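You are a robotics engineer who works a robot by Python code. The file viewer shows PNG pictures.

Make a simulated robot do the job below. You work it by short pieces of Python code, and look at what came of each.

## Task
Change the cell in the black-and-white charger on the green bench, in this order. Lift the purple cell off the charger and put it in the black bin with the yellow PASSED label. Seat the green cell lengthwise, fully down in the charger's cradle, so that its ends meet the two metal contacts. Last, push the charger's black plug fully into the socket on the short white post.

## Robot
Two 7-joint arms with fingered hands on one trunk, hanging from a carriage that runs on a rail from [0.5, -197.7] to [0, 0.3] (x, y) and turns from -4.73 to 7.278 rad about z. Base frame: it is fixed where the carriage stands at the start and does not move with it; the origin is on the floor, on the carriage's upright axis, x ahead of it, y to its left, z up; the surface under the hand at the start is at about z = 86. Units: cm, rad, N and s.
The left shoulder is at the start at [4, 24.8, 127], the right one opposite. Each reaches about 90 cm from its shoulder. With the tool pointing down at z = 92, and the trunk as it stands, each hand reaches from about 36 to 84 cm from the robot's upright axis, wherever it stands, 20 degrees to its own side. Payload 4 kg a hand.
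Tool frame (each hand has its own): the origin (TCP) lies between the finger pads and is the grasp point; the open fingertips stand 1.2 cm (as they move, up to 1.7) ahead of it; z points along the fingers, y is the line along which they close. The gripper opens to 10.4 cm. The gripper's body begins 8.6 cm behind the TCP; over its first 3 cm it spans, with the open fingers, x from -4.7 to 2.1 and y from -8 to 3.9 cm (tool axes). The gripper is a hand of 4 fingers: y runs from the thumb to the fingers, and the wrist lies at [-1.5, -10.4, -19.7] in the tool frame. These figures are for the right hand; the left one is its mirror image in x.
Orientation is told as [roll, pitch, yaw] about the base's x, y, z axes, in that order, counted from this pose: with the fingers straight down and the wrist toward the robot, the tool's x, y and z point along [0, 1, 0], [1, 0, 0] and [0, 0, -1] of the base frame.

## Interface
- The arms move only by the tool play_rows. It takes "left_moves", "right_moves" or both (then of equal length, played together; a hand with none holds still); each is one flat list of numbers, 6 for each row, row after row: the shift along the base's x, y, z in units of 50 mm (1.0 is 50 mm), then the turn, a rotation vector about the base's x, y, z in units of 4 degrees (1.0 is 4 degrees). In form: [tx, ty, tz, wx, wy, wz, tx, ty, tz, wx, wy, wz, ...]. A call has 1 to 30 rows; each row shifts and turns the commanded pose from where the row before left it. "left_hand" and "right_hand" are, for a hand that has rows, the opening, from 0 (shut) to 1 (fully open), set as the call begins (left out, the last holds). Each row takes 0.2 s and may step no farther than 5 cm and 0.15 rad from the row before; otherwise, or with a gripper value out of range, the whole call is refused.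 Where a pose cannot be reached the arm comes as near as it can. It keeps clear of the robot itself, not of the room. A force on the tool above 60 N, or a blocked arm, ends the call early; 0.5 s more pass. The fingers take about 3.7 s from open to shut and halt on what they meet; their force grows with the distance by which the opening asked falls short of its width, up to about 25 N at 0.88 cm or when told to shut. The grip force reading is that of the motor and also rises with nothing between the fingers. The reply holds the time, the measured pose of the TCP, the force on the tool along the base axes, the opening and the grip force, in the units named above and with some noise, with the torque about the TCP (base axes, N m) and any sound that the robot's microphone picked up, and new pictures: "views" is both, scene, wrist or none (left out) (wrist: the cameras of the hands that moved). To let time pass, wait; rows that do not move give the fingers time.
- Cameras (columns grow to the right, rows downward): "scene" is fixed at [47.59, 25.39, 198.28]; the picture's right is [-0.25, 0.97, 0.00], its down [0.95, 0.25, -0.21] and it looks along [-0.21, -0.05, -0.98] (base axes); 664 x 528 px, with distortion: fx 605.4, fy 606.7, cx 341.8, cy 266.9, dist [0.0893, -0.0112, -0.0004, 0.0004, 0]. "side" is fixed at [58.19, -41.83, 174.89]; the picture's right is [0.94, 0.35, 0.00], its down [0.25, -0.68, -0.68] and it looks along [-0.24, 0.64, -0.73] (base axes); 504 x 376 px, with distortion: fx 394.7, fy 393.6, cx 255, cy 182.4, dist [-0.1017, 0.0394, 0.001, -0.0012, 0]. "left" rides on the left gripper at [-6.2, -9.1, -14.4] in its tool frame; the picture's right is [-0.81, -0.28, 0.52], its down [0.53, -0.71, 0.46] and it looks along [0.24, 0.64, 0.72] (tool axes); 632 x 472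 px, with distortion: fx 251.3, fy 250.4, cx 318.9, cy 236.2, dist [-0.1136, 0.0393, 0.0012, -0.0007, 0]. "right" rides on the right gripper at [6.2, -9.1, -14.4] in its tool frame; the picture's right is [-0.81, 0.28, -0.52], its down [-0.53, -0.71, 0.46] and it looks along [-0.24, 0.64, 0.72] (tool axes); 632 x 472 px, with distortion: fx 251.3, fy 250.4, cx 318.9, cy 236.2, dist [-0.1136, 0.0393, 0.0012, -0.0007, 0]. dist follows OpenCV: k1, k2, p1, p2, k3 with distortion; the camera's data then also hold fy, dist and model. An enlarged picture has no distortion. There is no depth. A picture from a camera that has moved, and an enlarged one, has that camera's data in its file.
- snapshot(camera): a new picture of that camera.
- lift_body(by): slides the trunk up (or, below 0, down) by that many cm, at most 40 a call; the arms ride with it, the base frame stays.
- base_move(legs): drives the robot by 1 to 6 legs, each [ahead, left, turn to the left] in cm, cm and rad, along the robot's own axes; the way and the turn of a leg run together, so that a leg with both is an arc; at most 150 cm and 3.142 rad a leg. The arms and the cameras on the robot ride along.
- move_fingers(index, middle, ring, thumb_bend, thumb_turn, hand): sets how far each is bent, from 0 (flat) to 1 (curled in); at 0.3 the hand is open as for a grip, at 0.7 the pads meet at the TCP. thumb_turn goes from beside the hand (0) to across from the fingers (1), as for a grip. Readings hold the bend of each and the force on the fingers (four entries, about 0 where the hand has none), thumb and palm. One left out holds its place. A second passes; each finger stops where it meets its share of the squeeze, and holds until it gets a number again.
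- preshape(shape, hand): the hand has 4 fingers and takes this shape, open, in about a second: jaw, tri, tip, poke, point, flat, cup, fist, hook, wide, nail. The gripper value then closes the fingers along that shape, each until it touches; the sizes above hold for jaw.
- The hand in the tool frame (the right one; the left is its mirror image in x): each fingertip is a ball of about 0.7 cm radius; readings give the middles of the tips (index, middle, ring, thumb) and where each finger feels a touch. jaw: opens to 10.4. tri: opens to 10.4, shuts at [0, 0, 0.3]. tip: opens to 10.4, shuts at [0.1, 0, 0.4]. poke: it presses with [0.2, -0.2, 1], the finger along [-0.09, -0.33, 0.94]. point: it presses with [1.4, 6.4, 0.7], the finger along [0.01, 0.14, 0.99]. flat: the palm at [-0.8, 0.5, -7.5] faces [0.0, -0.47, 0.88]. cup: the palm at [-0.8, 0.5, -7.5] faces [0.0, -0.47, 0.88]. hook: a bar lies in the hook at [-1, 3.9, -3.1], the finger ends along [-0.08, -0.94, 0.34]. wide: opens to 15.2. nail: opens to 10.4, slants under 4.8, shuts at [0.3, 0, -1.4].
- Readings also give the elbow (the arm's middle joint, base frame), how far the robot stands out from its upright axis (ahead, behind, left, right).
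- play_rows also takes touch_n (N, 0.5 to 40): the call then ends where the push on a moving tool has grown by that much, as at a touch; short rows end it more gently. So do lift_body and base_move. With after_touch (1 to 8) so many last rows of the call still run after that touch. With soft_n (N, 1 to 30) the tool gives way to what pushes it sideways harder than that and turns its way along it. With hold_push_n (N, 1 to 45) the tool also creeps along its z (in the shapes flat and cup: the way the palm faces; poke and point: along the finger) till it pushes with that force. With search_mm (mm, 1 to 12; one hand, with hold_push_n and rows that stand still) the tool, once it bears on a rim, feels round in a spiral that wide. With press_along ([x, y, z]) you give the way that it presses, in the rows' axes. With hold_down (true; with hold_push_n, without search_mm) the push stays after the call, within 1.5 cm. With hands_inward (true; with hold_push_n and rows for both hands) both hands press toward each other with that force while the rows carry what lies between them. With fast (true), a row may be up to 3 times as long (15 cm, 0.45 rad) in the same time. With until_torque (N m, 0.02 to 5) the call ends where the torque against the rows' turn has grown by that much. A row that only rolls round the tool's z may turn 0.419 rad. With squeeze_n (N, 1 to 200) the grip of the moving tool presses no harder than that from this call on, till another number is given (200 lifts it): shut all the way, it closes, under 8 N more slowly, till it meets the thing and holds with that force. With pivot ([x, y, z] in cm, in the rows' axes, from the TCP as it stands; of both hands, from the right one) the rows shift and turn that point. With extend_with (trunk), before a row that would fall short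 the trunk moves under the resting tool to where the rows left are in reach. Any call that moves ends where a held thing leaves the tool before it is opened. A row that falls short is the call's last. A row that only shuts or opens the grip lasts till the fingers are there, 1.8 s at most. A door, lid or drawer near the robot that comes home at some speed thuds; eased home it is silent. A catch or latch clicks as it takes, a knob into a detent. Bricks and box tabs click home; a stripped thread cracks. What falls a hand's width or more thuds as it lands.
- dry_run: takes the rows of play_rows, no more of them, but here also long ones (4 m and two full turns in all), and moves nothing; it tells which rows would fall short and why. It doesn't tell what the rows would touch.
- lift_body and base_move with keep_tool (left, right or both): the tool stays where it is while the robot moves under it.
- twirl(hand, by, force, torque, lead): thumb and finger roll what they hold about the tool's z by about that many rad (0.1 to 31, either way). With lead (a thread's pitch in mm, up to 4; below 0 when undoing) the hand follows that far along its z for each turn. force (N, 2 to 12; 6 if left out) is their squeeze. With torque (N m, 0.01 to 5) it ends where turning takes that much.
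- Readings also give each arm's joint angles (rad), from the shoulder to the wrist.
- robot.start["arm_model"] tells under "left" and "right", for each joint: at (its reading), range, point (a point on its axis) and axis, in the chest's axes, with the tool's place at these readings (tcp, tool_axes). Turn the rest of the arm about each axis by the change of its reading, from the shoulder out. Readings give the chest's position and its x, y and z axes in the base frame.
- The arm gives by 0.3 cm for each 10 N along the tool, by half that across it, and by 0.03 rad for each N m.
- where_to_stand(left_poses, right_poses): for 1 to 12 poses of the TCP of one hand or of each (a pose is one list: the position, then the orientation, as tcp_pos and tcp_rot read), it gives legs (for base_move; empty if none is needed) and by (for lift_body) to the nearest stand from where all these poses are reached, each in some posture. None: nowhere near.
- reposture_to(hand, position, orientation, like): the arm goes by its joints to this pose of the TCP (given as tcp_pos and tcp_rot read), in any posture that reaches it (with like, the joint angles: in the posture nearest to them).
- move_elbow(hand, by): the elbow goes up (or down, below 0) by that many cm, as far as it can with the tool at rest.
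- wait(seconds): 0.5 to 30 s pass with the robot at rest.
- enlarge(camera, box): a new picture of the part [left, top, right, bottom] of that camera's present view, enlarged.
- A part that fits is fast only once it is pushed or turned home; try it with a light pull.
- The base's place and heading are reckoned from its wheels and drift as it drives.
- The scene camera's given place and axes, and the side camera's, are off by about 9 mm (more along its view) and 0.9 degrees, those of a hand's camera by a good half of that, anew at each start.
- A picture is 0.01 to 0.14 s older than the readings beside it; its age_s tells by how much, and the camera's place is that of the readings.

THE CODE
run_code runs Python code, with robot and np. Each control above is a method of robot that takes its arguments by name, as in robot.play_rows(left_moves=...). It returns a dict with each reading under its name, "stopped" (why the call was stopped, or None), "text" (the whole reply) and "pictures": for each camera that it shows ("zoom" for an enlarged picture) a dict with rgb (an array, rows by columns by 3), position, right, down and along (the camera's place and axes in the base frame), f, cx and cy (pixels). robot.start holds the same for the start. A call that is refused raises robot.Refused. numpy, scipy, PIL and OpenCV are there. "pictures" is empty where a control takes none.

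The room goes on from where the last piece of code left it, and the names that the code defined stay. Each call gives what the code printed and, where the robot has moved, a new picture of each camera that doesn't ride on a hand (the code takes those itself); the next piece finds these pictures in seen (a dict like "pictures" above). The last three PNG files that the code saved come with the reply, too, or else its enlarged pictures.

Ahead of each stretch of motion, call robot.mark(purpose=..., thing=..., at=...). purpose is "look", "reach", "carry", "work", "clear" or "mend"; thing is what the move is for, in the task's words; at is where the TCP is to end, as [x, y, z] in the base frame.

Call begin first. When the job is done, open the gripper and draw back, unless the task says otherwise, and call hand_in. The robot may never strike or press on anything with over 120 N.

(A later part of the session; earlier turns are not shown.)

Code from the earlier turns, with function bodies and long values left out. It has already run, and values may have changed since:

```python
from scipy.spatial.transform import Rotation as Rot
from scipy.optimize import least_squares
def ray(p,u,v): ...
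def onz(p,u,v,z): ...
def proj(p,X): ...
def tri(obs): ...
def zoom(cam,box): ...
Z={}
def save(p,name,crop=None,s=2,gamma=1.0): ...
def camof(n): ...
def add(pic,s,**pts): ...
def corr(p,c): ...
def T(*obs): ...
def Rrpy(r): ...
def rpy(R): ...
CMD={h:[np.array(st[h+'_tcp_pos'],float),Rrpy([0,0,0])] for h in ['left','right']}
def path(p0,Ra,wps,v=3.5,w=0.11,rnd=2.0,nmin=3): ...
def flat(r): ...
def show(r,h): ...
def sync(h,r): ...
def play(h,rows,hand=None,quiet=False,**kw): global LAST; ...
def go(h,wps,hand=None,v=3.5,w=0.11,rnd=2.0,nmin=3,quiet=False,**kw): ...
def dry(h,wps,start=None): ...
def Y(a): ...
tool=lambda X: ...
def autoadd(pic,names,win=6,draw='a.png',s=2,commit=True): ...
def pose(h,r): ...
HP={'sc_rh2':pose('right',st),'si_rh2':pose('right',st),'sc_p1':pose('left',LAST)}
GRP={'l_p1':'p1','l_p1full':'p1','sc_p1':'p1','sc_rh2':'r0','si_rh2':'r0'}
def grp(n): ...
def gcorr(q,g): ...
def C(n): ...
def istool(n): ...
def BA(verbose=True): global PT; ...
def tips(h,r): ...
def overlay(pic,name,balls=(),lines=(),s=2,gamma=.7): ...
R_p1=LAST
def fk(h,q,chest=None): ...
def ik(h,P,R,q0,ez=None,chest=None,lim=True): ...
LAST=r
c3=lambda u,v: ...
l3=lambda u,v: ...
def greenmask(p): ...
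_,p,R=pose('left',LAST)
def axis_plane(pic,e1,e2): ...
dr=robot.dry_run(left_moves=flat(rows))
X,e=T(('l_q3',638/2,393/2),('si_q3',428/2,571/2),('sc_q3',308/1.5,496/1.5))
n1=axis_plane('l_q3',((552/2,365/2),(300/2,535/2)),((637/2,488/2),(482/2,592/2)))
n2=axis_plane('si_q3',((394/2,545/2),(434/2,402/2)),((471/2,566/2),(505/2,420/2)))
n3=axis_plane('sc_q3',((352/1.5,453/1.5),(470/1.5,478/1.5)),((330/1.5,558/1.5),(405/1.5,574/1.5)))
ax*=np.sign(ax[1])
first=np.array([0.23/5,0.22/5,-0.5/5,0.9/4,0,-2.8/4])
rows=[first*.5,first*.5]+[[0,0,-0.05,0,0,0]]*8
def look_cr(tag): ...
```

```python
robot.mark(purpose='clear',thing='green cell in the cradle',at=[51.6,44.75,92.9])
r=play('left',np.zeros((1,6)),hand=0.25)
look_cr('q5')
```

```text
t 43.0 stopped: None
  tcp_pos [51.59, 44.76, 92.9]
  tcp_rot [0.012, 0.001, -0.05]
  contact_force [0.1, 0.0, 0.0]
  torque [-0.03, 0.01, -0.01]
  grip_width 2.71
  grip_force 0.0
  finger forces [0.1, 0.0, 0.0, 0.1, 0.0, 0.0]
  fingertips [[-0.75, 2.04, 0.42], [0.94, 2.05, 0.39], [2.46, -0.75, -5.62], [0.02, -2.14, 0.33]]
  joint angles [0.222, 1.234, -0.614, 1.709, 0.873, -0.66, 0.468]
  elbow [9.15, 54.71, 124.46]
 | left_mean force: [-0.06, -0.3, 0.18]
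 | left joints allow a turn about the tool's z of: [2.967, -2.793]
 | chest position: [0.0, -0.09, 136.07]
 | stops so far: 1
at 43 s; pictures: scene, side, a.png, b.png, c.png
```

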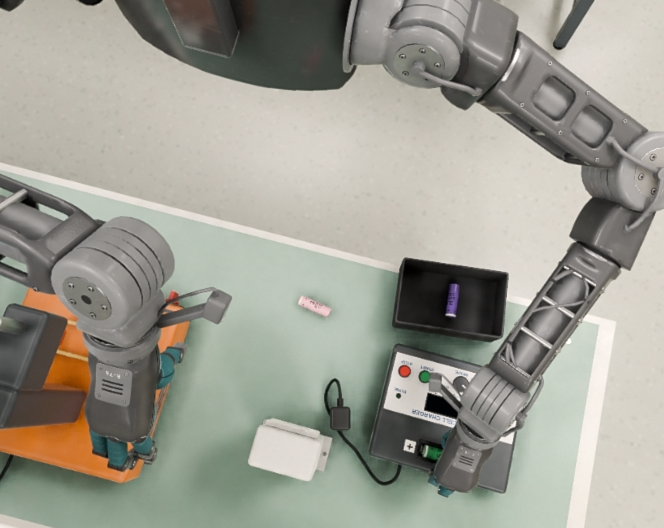

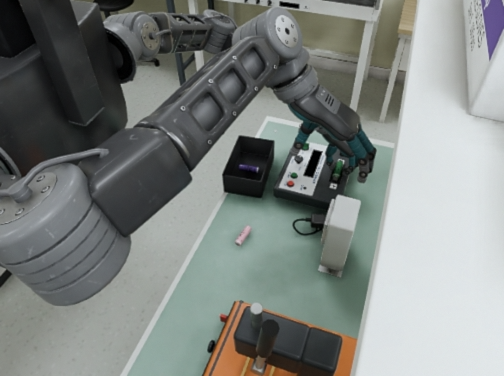

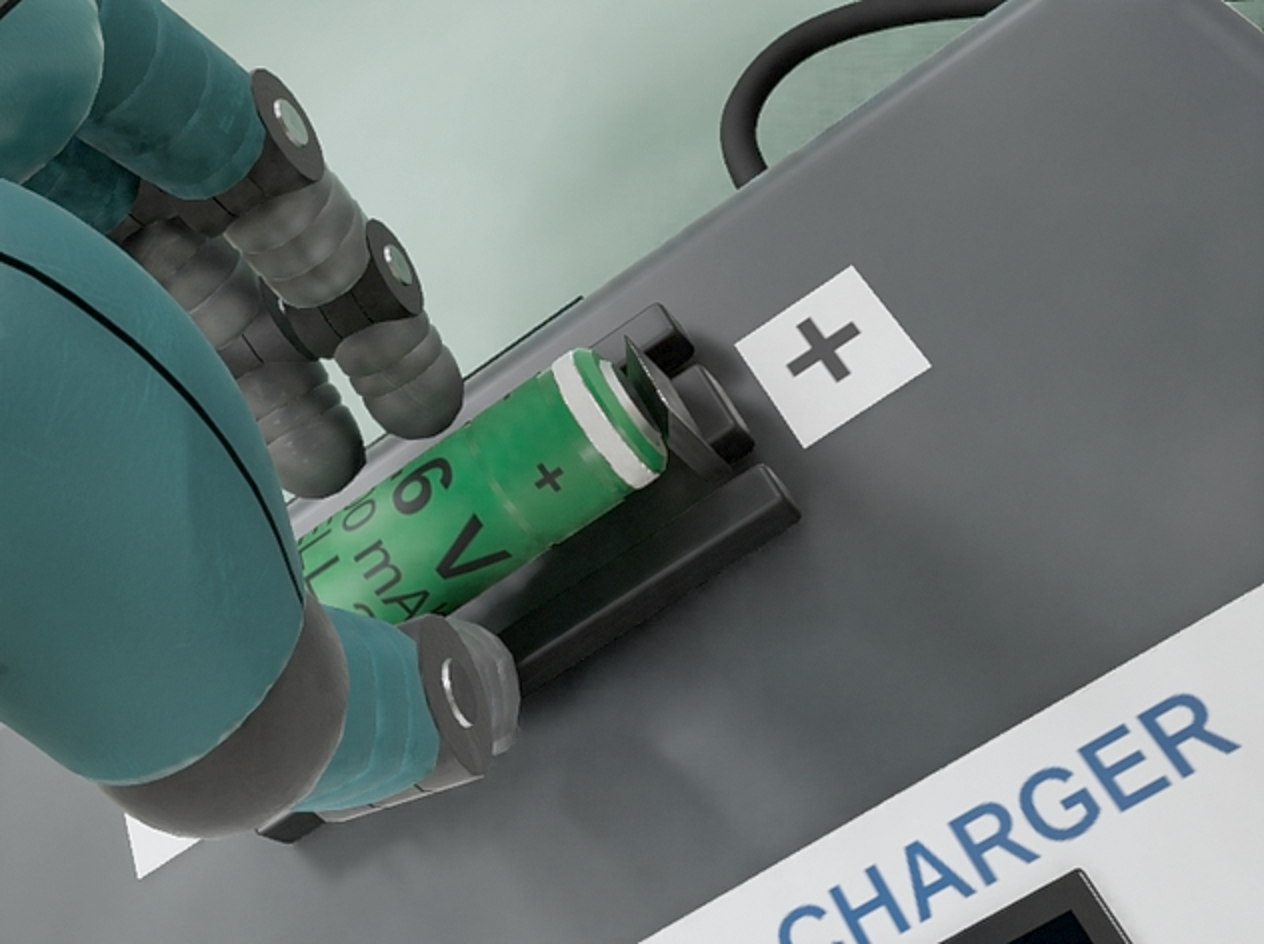

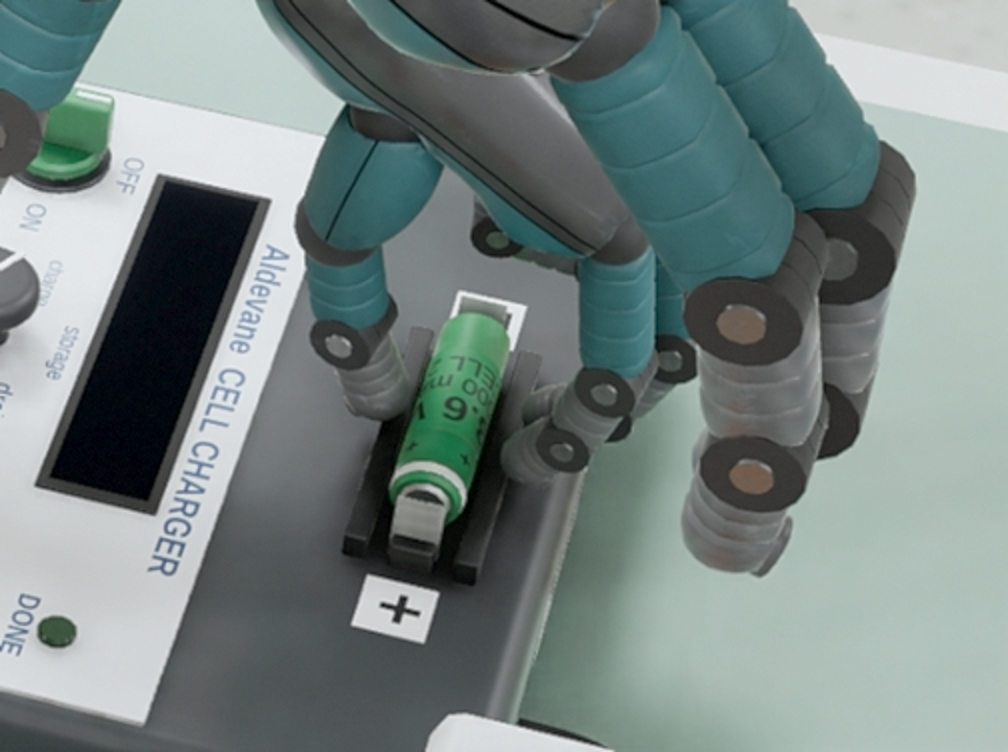

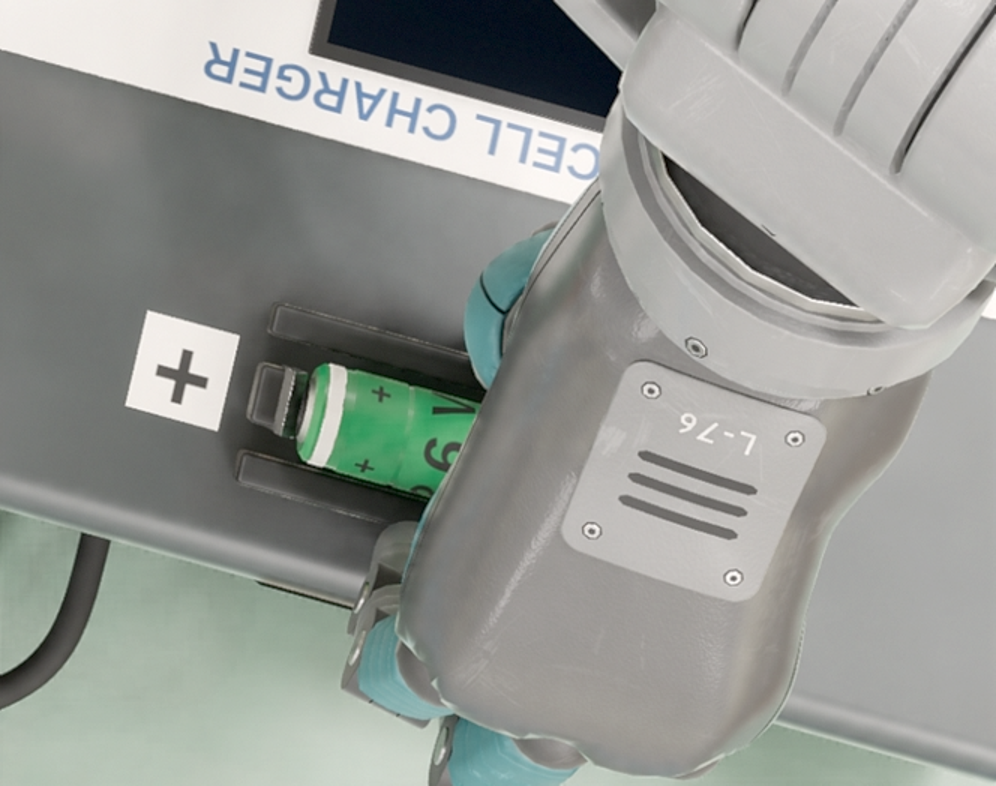

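```python
robot.mark(purpose='work',thing='press the green cell down in the cradle',at=[51.45,44.65,93.6])
r=play('left',np.outer([.25,.5,.25],[-0.15/5,-0.1/5,1.95/5,0,0,0.6]),quiet=True)
r=play('left',np.zeros((1,6)),hand=0.0,squeeze_n=6)
r=play('left',[[0,0,-0.04,0,0,0]]*11,touch_n=16)
look_cr('q6')
```

```text
t 45.8 stopped: None
  tcp_pos [51.55, 44.59, 94.93]
  tcp_rot [0.011, -0.003, -0.009]
  contact_force [0.4, -0.3, 0.4]
  torque [0.01, -0.02, -0.03]
  grip_width 0.0
  grip_force 3.0
  finger forces [0.1, 0.1, 0.0, 0.0, 0.0, 0.0]
  fingertips [[-0.82, 0.38, 0.39], [0.95, 0.26, 0.33], [2.48, -0.64, -5.79], [0.07, -0.52, 0.15]]
  joint angles [0.208, 1.272, -0.586, 1.768, 0.845, -0.703, 0.56]
  elbow [8.98, 55.29, 125.64]
 | left_mean force: [0.05, -0.07, -0.01]
 | left joints allow a turn about the tool's z of: [2.967, -2.793]
 | chest position: [0.0, -0.09, 136.08]
 | stops so far: 1
t 48.7 stopped: stopped in row 11 (left hand): the force on the tool changed by as much as was asked; the commanded pose now lies on the row's line, as far along as the tool got
  tcp_pos [51.67, 44.58, 93.79]
  tcp_rot [0.014, -0.002, -0.009]
  contact_force [0.4, 0.1, 2.0]
  torque [0.05, 0.02, 0.0]
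  grip_width 0.0
  grip_force 6.2
  finger forces [0.0, 0.0, 0.1, 0.1, 0.0, 0.0]
  fingertips [[-0.83, 0.41, 0.25], [0.86, 0.07, 0.37], [2.49, -0.5, -6.39], [-0.13, -0.5, 0.15]]
  joint angles [0.209, 1.243, -0.593, 1.74, 0.826, -0.696, 0.552]
  elbow [8.82, 55.0, 124.98]
 | left joints allow a turn about the tool's z of: [2.967, -1.92]
 | chest position: [0.01, -0.08, 136.05]
 | stops so far: 1
 | stopped in row 11 (left hand): the force on the tool changed by as much as was asked; the commanded pose now lies on the row's line, as far along as the tool got
at 49 s; pictures: scene, side, a.png, b.png, c.png
```

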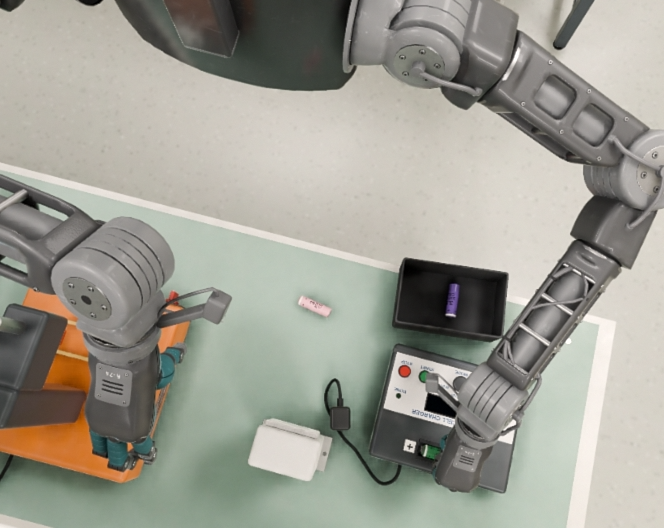

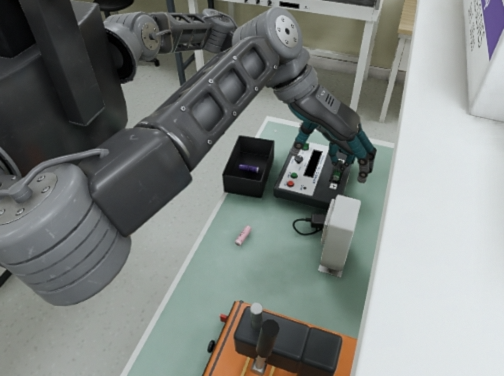

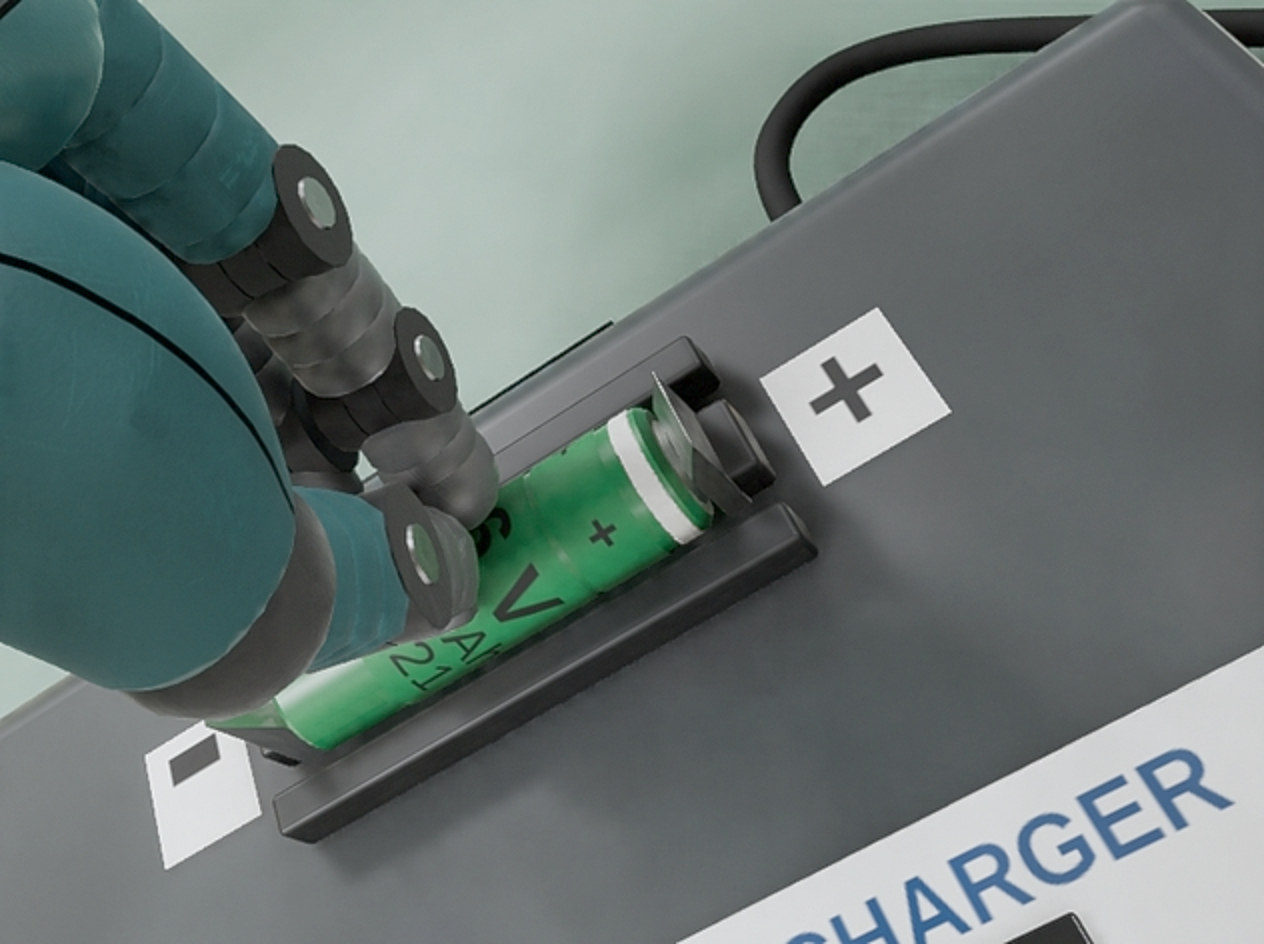

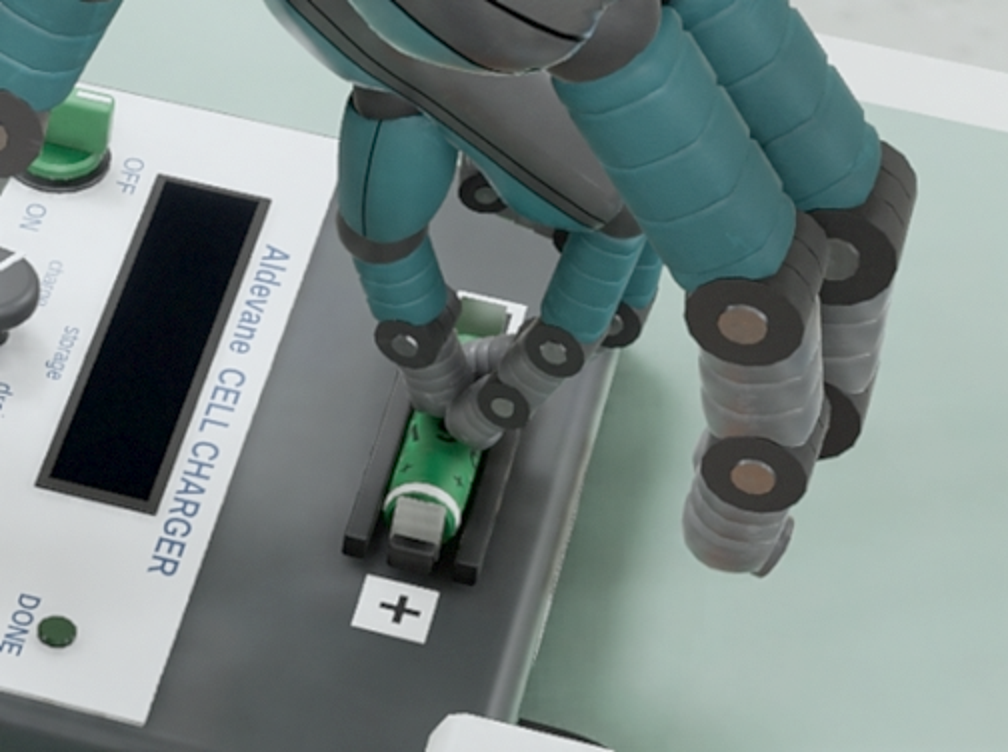

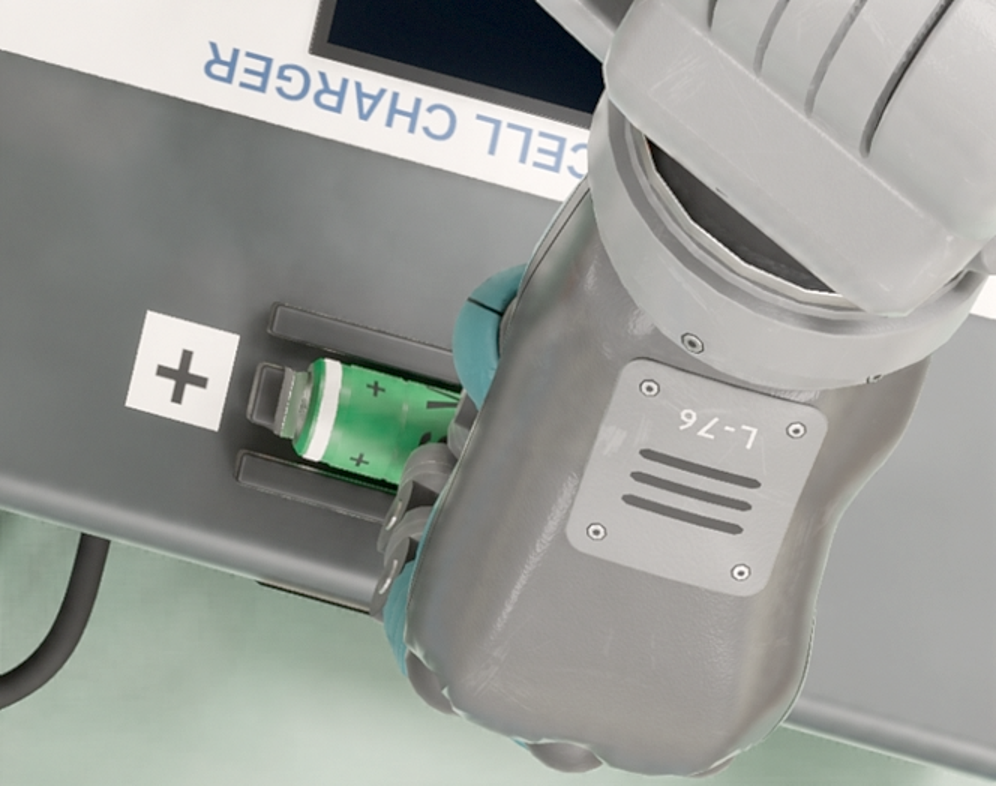

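```python
add('l_q6',2,pFL=(760,378),pFR=(879,307),pNR=(952,412),pNL=(823,486),dFR=(1075,911),mNL=(167,870),mNR=(261,814),mFL=(144,756))
Z['l_q6b']=zoom('left',[400,90,580,260]);GRP['l_q6b']='q6'
BA(['pNL','mNL','hL','hR','bNL','bFL'])
print('plus mark before/after',T(('l_q5',549/2,477/2),('sc_q5',381/1.5,394/1.5),('si_q5',412/2,446/2)),T(('l_q6',602/2,533/2),('sc_q6',375/1.5,388/1.5),('si_q6',407/2,469/2)))
def plane(pic,e1,e2):
    n=axis_plane(pic,e1,e2);return n,n@C(pic)['position']
def tangent(pic,A,B,inside,rad):
    n=np.cross(ray(C(pic),*A)[1],ray(C(pic),*B)[1]);n/=np.linalg.norm(n)
    if n@ray(C(pic),*inside)[1]<0:n=-n
    return n,n@C(pic)['position']+rad
pl=[plane('sc_q6',((345/1.5,363/1.5),(455/1.5,391/1.5)),((323/1.5,465/1.5),(398/1.5,484/1.5))),tangent('l_q6',(604/2,426/2),(500/2,485/2),(300,265),.92)]
pl2=tangent('l_q6',(604/2,426/2),(280/2,620/2),(300,265),.92)
for y in (41.8,43.2):
    A=np.array([[p[0][0],p[0][2]] for p in pl]);b=np.array([p[1]-p[0][1]*y for p in pl]);print(y,np.linalg.solve(A,b))
zc=PT['pNL'][2]+0.9
ring=lambda y,r=.9:[np.array([51.42+r*np.cos(t),y,zc+r*np.sin(t)]) for t in np.linspace(0,2*np.pi,41)]
ls=[]
for y in (41.6,47.5):
    rr=ring(y);ls+=list(zip(rr[:-1],rr[1:]))
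overlay('l_q6','a.png',lines=ls)
overlay('l_q6b','b.png',[(PT[n],.08) for n in ['hL','hR','bNL','bFL','boltL','wFR']])
```

```text
scene [ 1.142 -0.108 -1.441] [ 0.264 -0.342 -0.257]
side [-0.203  0.15  -0.067] [ 0.517 -0.406  0.624]
left [-0.138  0.26  -0.038] [ 0.488 -0.201  0.179]
right [-0.335  0.138 -0.62 ] [ 0.079 -0.314 -0.026]
l0 [ 0.01  -0.003  0.015] [-0.009 -0.067  0.08 ]
p1 [-0.024  0.01  -0.078] [ 0.125 -0.09   0.064]
p3 [0.016 0.021 0.034] [ 0.037 -0.061 -0.058]
p8 [-0.019  0.023  0.017] [-0. -0. -0.]
q3 [ 0.027 -0.002 -0.037] [-0.1   -0.261 -0.163]
q6 [-0.098 -0.035  0.041] [-0.029  0.05   0.022]
r0 [ 0.087 -0.021 -0.006] [0.027 0.012 0.025]
bFL [59.825 26.002 86.006] [0.074 0.062 0.306]
bNL [53.96  25.98  85.992] [0.069 0.064 0.377]
hL [53.005 20.443 98.287] [0.079 0.069 0.308]
hR [53.023 18.526 98.272] [0.081 0.073 0.308]
mNL [50.604 51.027 90.844] [0.058 0.055 0.298]
pNL [50.588 40.026 90.862] [0.055 0.05  0.293]
rms 0.5191755529411357
plus mark before/after (array([50.904, 42.539, 93.16 ]), array([0.1 , 0.04, 0.06])) (array([50.849, 42.531, 92.276]), array([0.03, 0.03, 0.02]))
41.8 [51.511 91.567]
43.2 [51.478 91.73 ]
at 49 s; pictures: a.png, b.png
```

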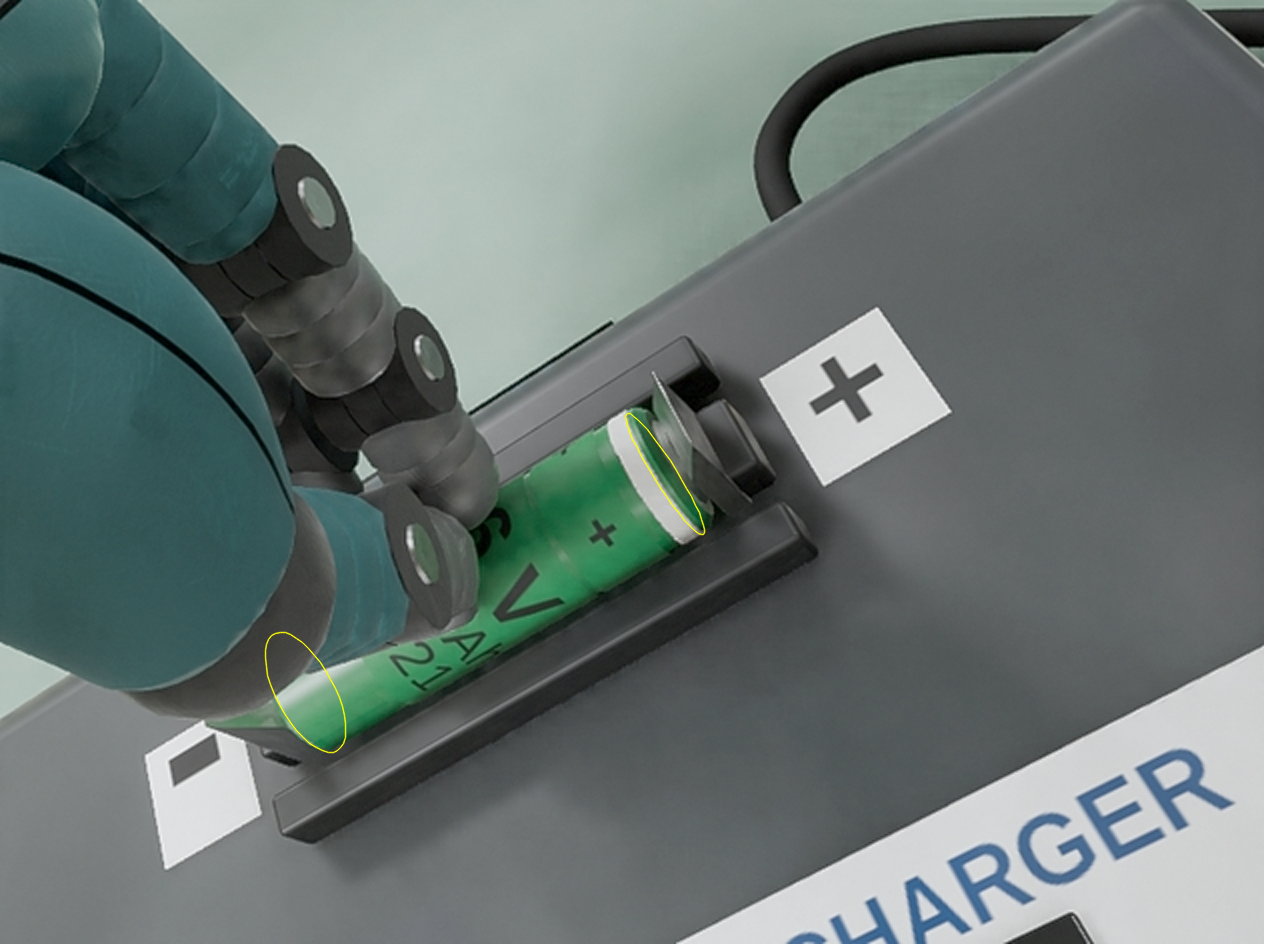

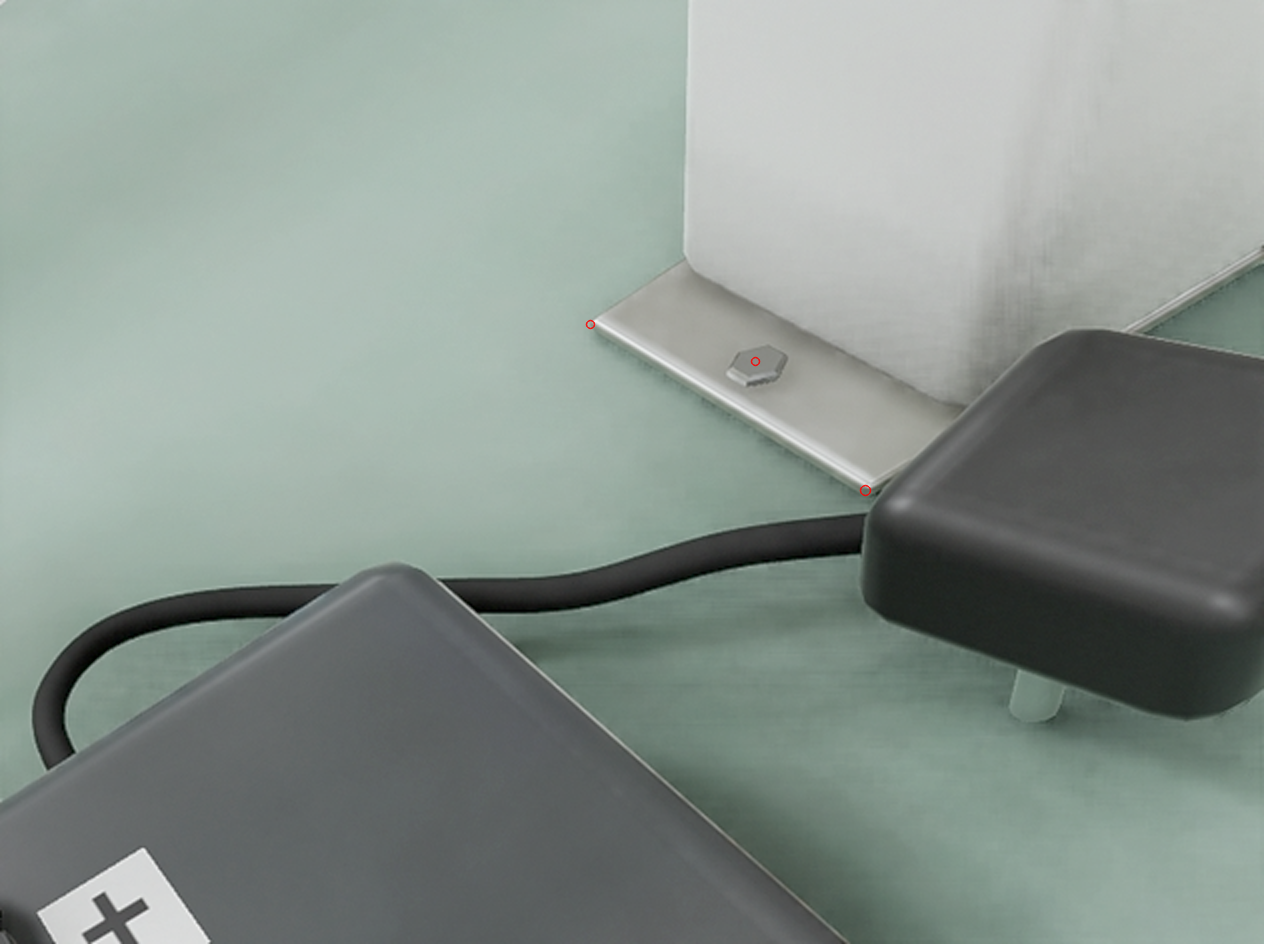

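```python
add('l_q6b',2,bFL=(593,321),bNL=(868,488),boltL=(757,361))
Z['l_q6c']=zoom('left',[480,130,632,260]);GRP['l_q6c']='q6';save(Z['l_q6c'],'c.png',s=2,gamma=.6)
BA(['hL','hR','bNL','boltL'])
def raybox(o,r,c,Rb,h):
    ol=Rb.T@(o-c);rl=Rb.T@r;t0=-ol@rl
    ts=t0+np.linspace(-1,1,401)*(np.linalg.norm(h)+.5)
    q=np.abs(ol+ts[:,None]*rl)-h
    return (np.linalg.norm(np.maximum(q,0),axis=1)+np.minimum(q.max(1),0)).min()
SIL={'sc_plug':[(369,580),(370,780),(668,570),(669,780),(430,501),(600,501),(430,848),(600,848),(381,514),(657,514),(383,836),(657,836)],
'l_plug2':[(300,335),(440,200),(620,182),(900,300),(970,420),(228,510),(300,602),(580,735),(760,690),(520,161),(650,752)],
'r_plug2':[(370,445),(470,275),(600,232),(680,246),(810,390),(725,562),(420,588),(600,611)],
'si_plug2':[(450,251),(580,260),(378,310),(371,440),(430,508),(520,516)],
'l_q6b':[(920,456),(1020,361),(1160,340),(1250,354),(861,560),(920,636),(1120,703),(1190,720)]}
rays_=[ray(C(n),(u+.5)/2-.5,(v+.5)/2-.5) for n in SIL for u,v in SIL[n]]
def f(x):
    Rb=Rot.from_euler('xyz',x[3:6]).as_matrix()
    return [raybox(o,r,x[:3],Rb,x[6:9]-x[9])-x[9] for o,r in rays_]
s=least_squares(f,[50.1,26.4,89,0,0,.25,2.1,1.8,1.3,.5],loss='soft_l1',f_scale=.05);print(s.x,np.degrees(s.x[3:6]),np.abs(s.fun).max());PLUG=s.x
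Rb=Rot.from_euler('xyz',s.x[3:6]).as_matrix()
X,e=T(('l_q6b',1034/2,708/2),('l_plug2',506/2,730/2));print('pin foot',X,e,Rb.T@(X-s.x[:3]))
for zz in (85.8,86.0):print('pins',Rb.T@(onz(C('l_q6b'),1034/2,708/2,zz)-s.x[:3]),Rb.T@(onz(C('si_plug2'),478/2,556/2,zz)-s.x[:3]))
# post
SP={'l_sock':[(160,160),(280,80),(390,58),(440,76),(112,270),(120,400),(461,125),(405,340)],'r_plug':[(275,85),(320,40),(400,42),(510,102),(540,165),(500,235),(245,145)],'sc_post':[(72,280),(58,335),(100,394),(230,428),(320,320),(300,390)],'si_plug':[(290,25),(335,37),(345,110),(310,250),(245,60),(196,260)]}
rp=[ray(C(n),u,v) for n in SP for u,v in SP[n]]
def f2(x): return [raybox(o,r,np.array([x[0],x[1],86]),np.eye(3),x[2:5]-x[5])-x[5] for o,r in rp]
s2=least_squares(f2,[56.9,19.5,3,5,18,.6],loss='soft_l1',f_scale=.05);print(s2.x,np.abs(s2.fun).max())
def onx(p,u,v,x):
    o,r=ray(p,u,v);return o+r*(x-o[0])/r[0]
print([onx(C('l_sock'),*uv,53.05) for uv in [(240,275),(238,407),(465,142),(423,299)]])
Z['si_h6']=zoom('side',[290,60,400,200]);Z['sc_h6']=zoom('scene',[400,340,570,510]);R_q6=LAST
save(Z['si_h6'],'a.png',s=2,gamma=.7);save(Z['sc_h6'],'b.png',s=2,gamma=.7)
```

```text
scene [ 1.145 -0.1   -1.451] [ 0.27  -0.343 -0.257]
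side [-0.195  0.145 -0.074] [ 0.521 -0.41   0.626]
left [-0.127  0.252 -0.045] [ 0.483 -0.24   0.185]
right [-0.327  0.149 -0.635] [ 0.088 -0.313 -0.017]
l0 [0.004 0.002 0.021] [-0.032 -0.062  0.061]
p1 [-0.023  0.01  -0.072] [ 0.126 -0.09   0.053]
p3 [0.018 0.02  0.033] [ 0.037 -0.057 -0.069]
p8 [-0.02   0.026  0.019] [-0.  0. -0.]
q3 [ 0.026 -0.002 -0.038] [-0.098 -0.269 -0.158]
q6 [-0.092 -0.045  0.031] [0.    0.043 0.059]
r0 [ 0.09  -0.019 -0.007] [0.028 0.011 0.025]
bNL [53.954 25.975 86.037] [0.063 0.057 0.297]
boltL [56.883 25.33  86.349] [0.07  0.061 0.298]
hL [53.    20.442 98.303] [0.079 0.069 0.306]
hR [53.018 18.525 98.288] [0.08  0.072 0.307]
rms 0.5212310825845917
[50.214 26.403 89.007 -0.004  0.059  0.268  1.976  1.789  1.243  0.521] [-0.244  3.379 15.349] 0.05594063119347692
pin foot [49.756 27.332 86.062] [0. 0.] [-0.022  1.03  -2.947]
pins [ 0.042  0.88  -3.206] [ 0.038 -0.818 -3.214]
pins [-0.008  0.996 -3.009] [ 0.003 -0.97  -3.016]
[56.963 19.466  3.011  5.006 17.827  0.513] 0.2409996826087729
[array([ 53.05 ,  23.919, 102.834]), array([53.05 , 23.575, 94.428]), array([ 53.05 ,  15.497, 102.347]), array([53.05 , 15.497, 94.238])]
at 49 s; pictures: c.png, a.png, b.png
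```

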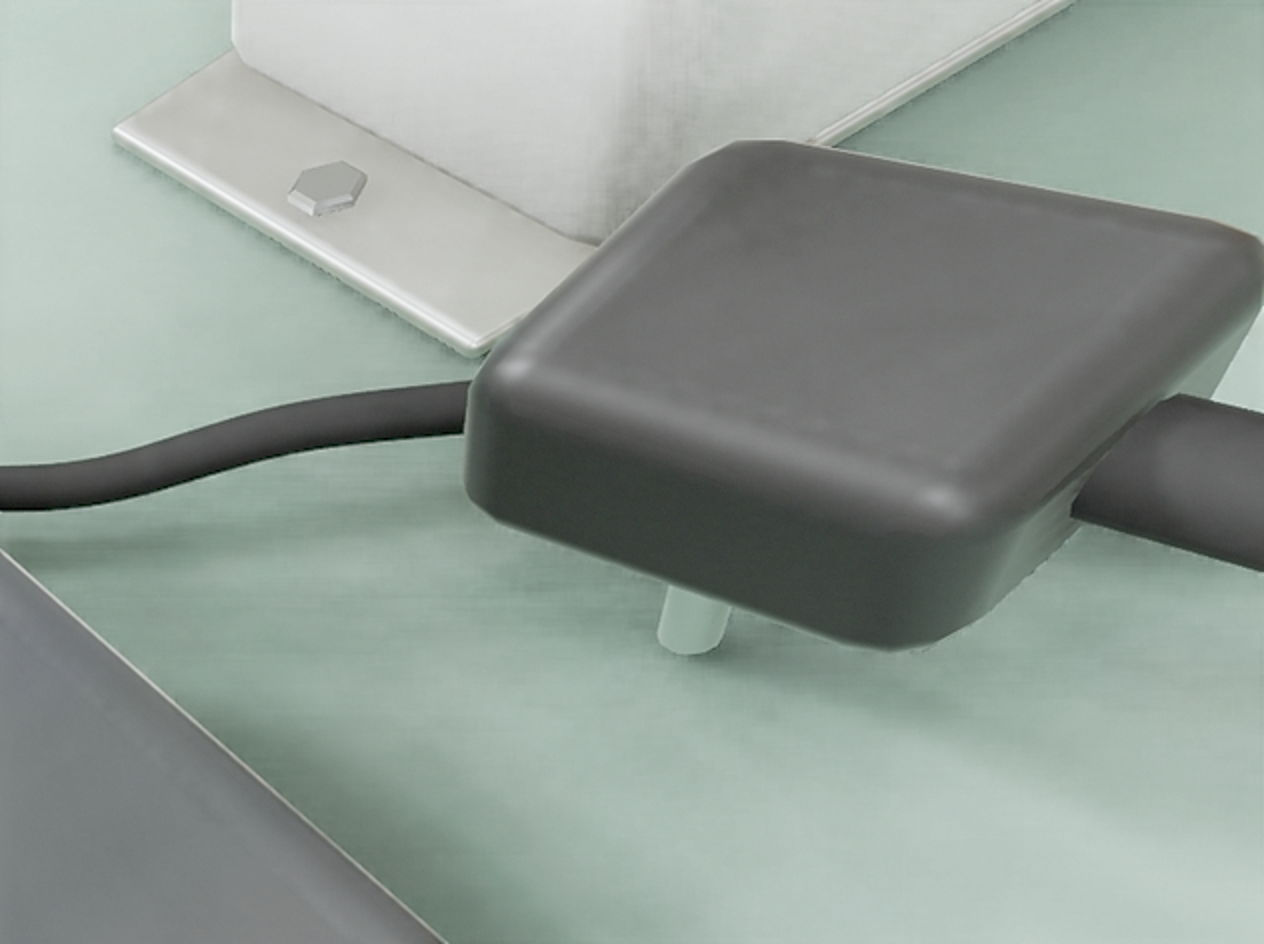

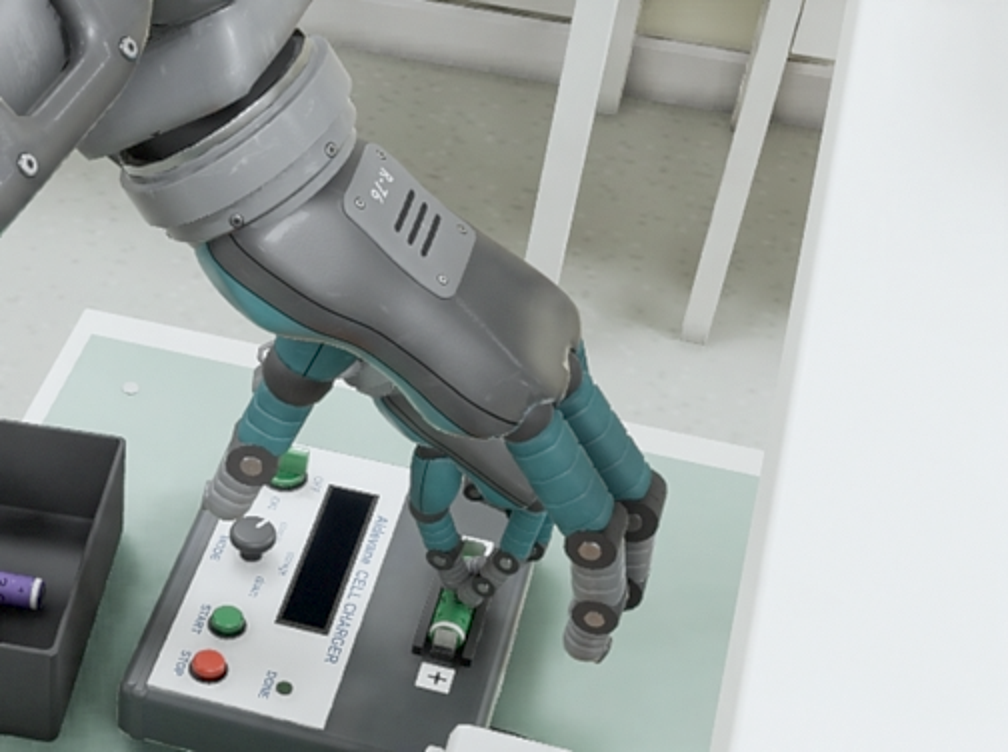

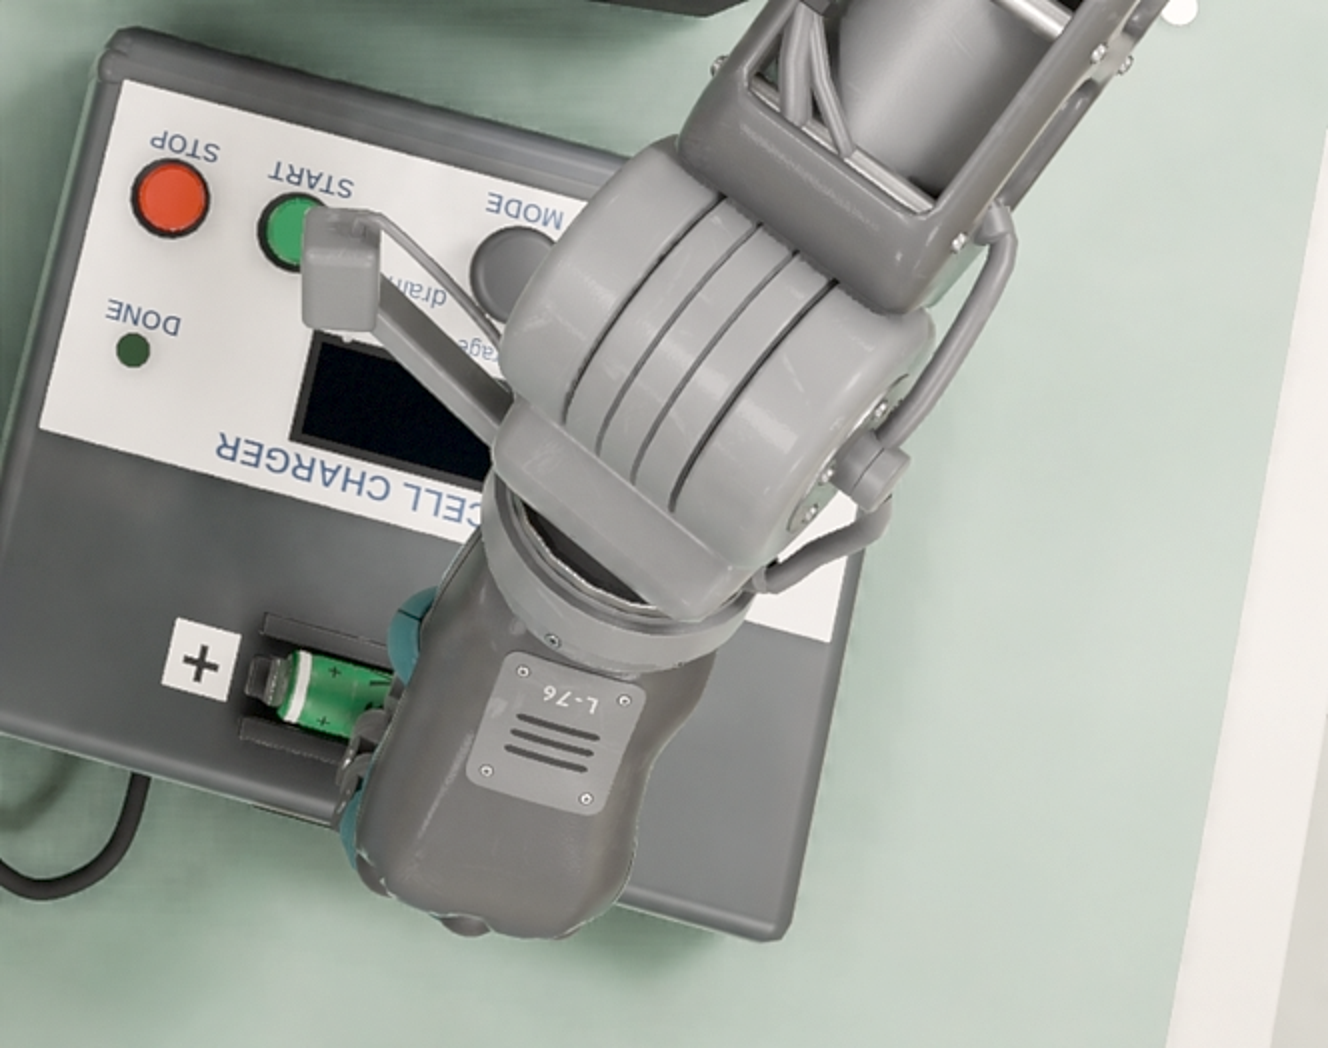

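```python
p5=np.array([51.59,44.76,92.9]);R5=Rrpy([0.012,0.001,-0.05])
for nm,a,b in [('iPIP',(291,122),(603,393)),('iDIP',(398,264),(562,451)),('tIP',(459,692),(338,346))]:
    X,e=T(('l_q5',a[0]/2,a[1]/2),('si_q5',b[0]/2,b[1]/2));print(nm,R5.T@(X-p5),e)
def seg(A,ra,B,rb,n=5): return [(*(np.array(A)*(1-t)+np.array(B)*t),ra*(1-t)+rb*t) for t in np.linspace(0,1,n)]
def handmodel(h,w):
    S=[];L=[]
    def A(l,s):S.extend(s);L.extend([l]*len(s))
    k=w/2
    A('index',seg((.87,k+.7,.4),.72,(1.05,k*.85+1.9,-1.0),.9,3)+seg((1.05,k*.85+1.9,-1.0),.9,(1.25,k*.55+3.1,-3.5),1.05,3)+seg((1.25,k*.55+3.1,-3.5),1.05,(.9,2.6,-7.5),1.1))
    A('middle',seg((-.85,k+.7,.4),.72,(-.9,k*.85+2.2,-1.0),.9,3)+seg((-.9,k*.85+2.2,-1.0),.9,(-1,k*.55+3.9,-3.5),1.05,3)+seg((-1,k*.55+3.9,-3.5),1.05,(-1.3,3,-7.8),1.1))
    A('ring',seg((-3.5,2.5,-7.5),1.1,(-3.2,1.5,-3.3),1.)+seg((-3.2,1.5,-3.3),1.,(-2.8,-1,-3.7),.9,3)+seg((-2.8,-1,-3.7),.9,(-2.5,-.7,-5.6),.7,3))
    A('thumb',seg((0,-k-.85,.3),.85,(.1,-k*.8-2.2,-1.8),1.05,3)+seg((.1,-k*.8-2.2,-1.8),1.05,(.3,-k*.5-3.2,-5),1.25,3)+seg((.3,-k*.5-3.2,-5),1.3,(.2,-k*.2-3.2,-7.5),1.8,3))
    for x in (.5,-1.3,-3.1): A('palm',seg((x,2.2,-8.4),1.65,(x,-2,-10.3),1.65,4))
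    for x in (0,-2.6): A('palm',seg((x,-2.6,-10.9),2.1,(x,-5.5,-12.3),2.2,3))
    ax=np.array([0,.6,.8]);e2=np.array([0,.8,-.6]);W=np.array([-1.5,-10.4,-19.7])
    for s_ in (4.2,6.6):
        A('flange',[(*(W+ax*s_+2.9*(np.cos(t)*np.array([1,0,0])+np.sin(t)*e2)),.7 if s_>5 else 1.3) for t in np.linspace(0,2*np.pi,16,endpoint=False)])
    cr=np.array([-.81,.28,-.52]);cd=np.array([-.53,-.71,.46]);ca=np.array([-.24,.64,.72]);co=np.array([6.2,-9.1,-14.4])
    A('cam',[(*(co+a*cr*.6+b*cd*.6-c*ca),.4) for a in(-1,1) for b in(-1,1) for c in(.6,1.8)]+seg(co-1.2*ca,.5,(1.6,-7.3,-15.2),.5))
    S=np.array(S)
    if h=='left':S[:,0]*=-1
    return S,L
def world(h,w,p,R):
    S,L=handmodel(h,w);return S[:,:3]@R.T+p,S[:,3],L
X,rad,L=world('left',2.7,p5,R5);overlay('si_q5','a.png',list(zip(X,rad)))
X,rad,L=world('left',-.5,*pose('left',R_q6)[1:]);_,_,pts,axs=fk('left',R_q6['left_joint angles']);overlay('sc_h6','b.png',list(zip(X,rad))+[(pts[5],3.7),(pts[5]+4*axs[5],.2),(pts[5]-4*axs[5],.4)])
X,rad,L=world('left',4,*pose('left',R_p1)[1:]);overlay('sc_p1','c.png',list(zip(X,rad)))
```

```text
iPIP [-1.883  3.645 -3.413] [0.07 0.07]
iDIP [-1.674  2.98  -0.945] [0.07 0.07]
tIP [-0.804 -2.998 -1.584] [0.09 0.09]
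at 49 s; pictures: a.png, b.png, c.png
```

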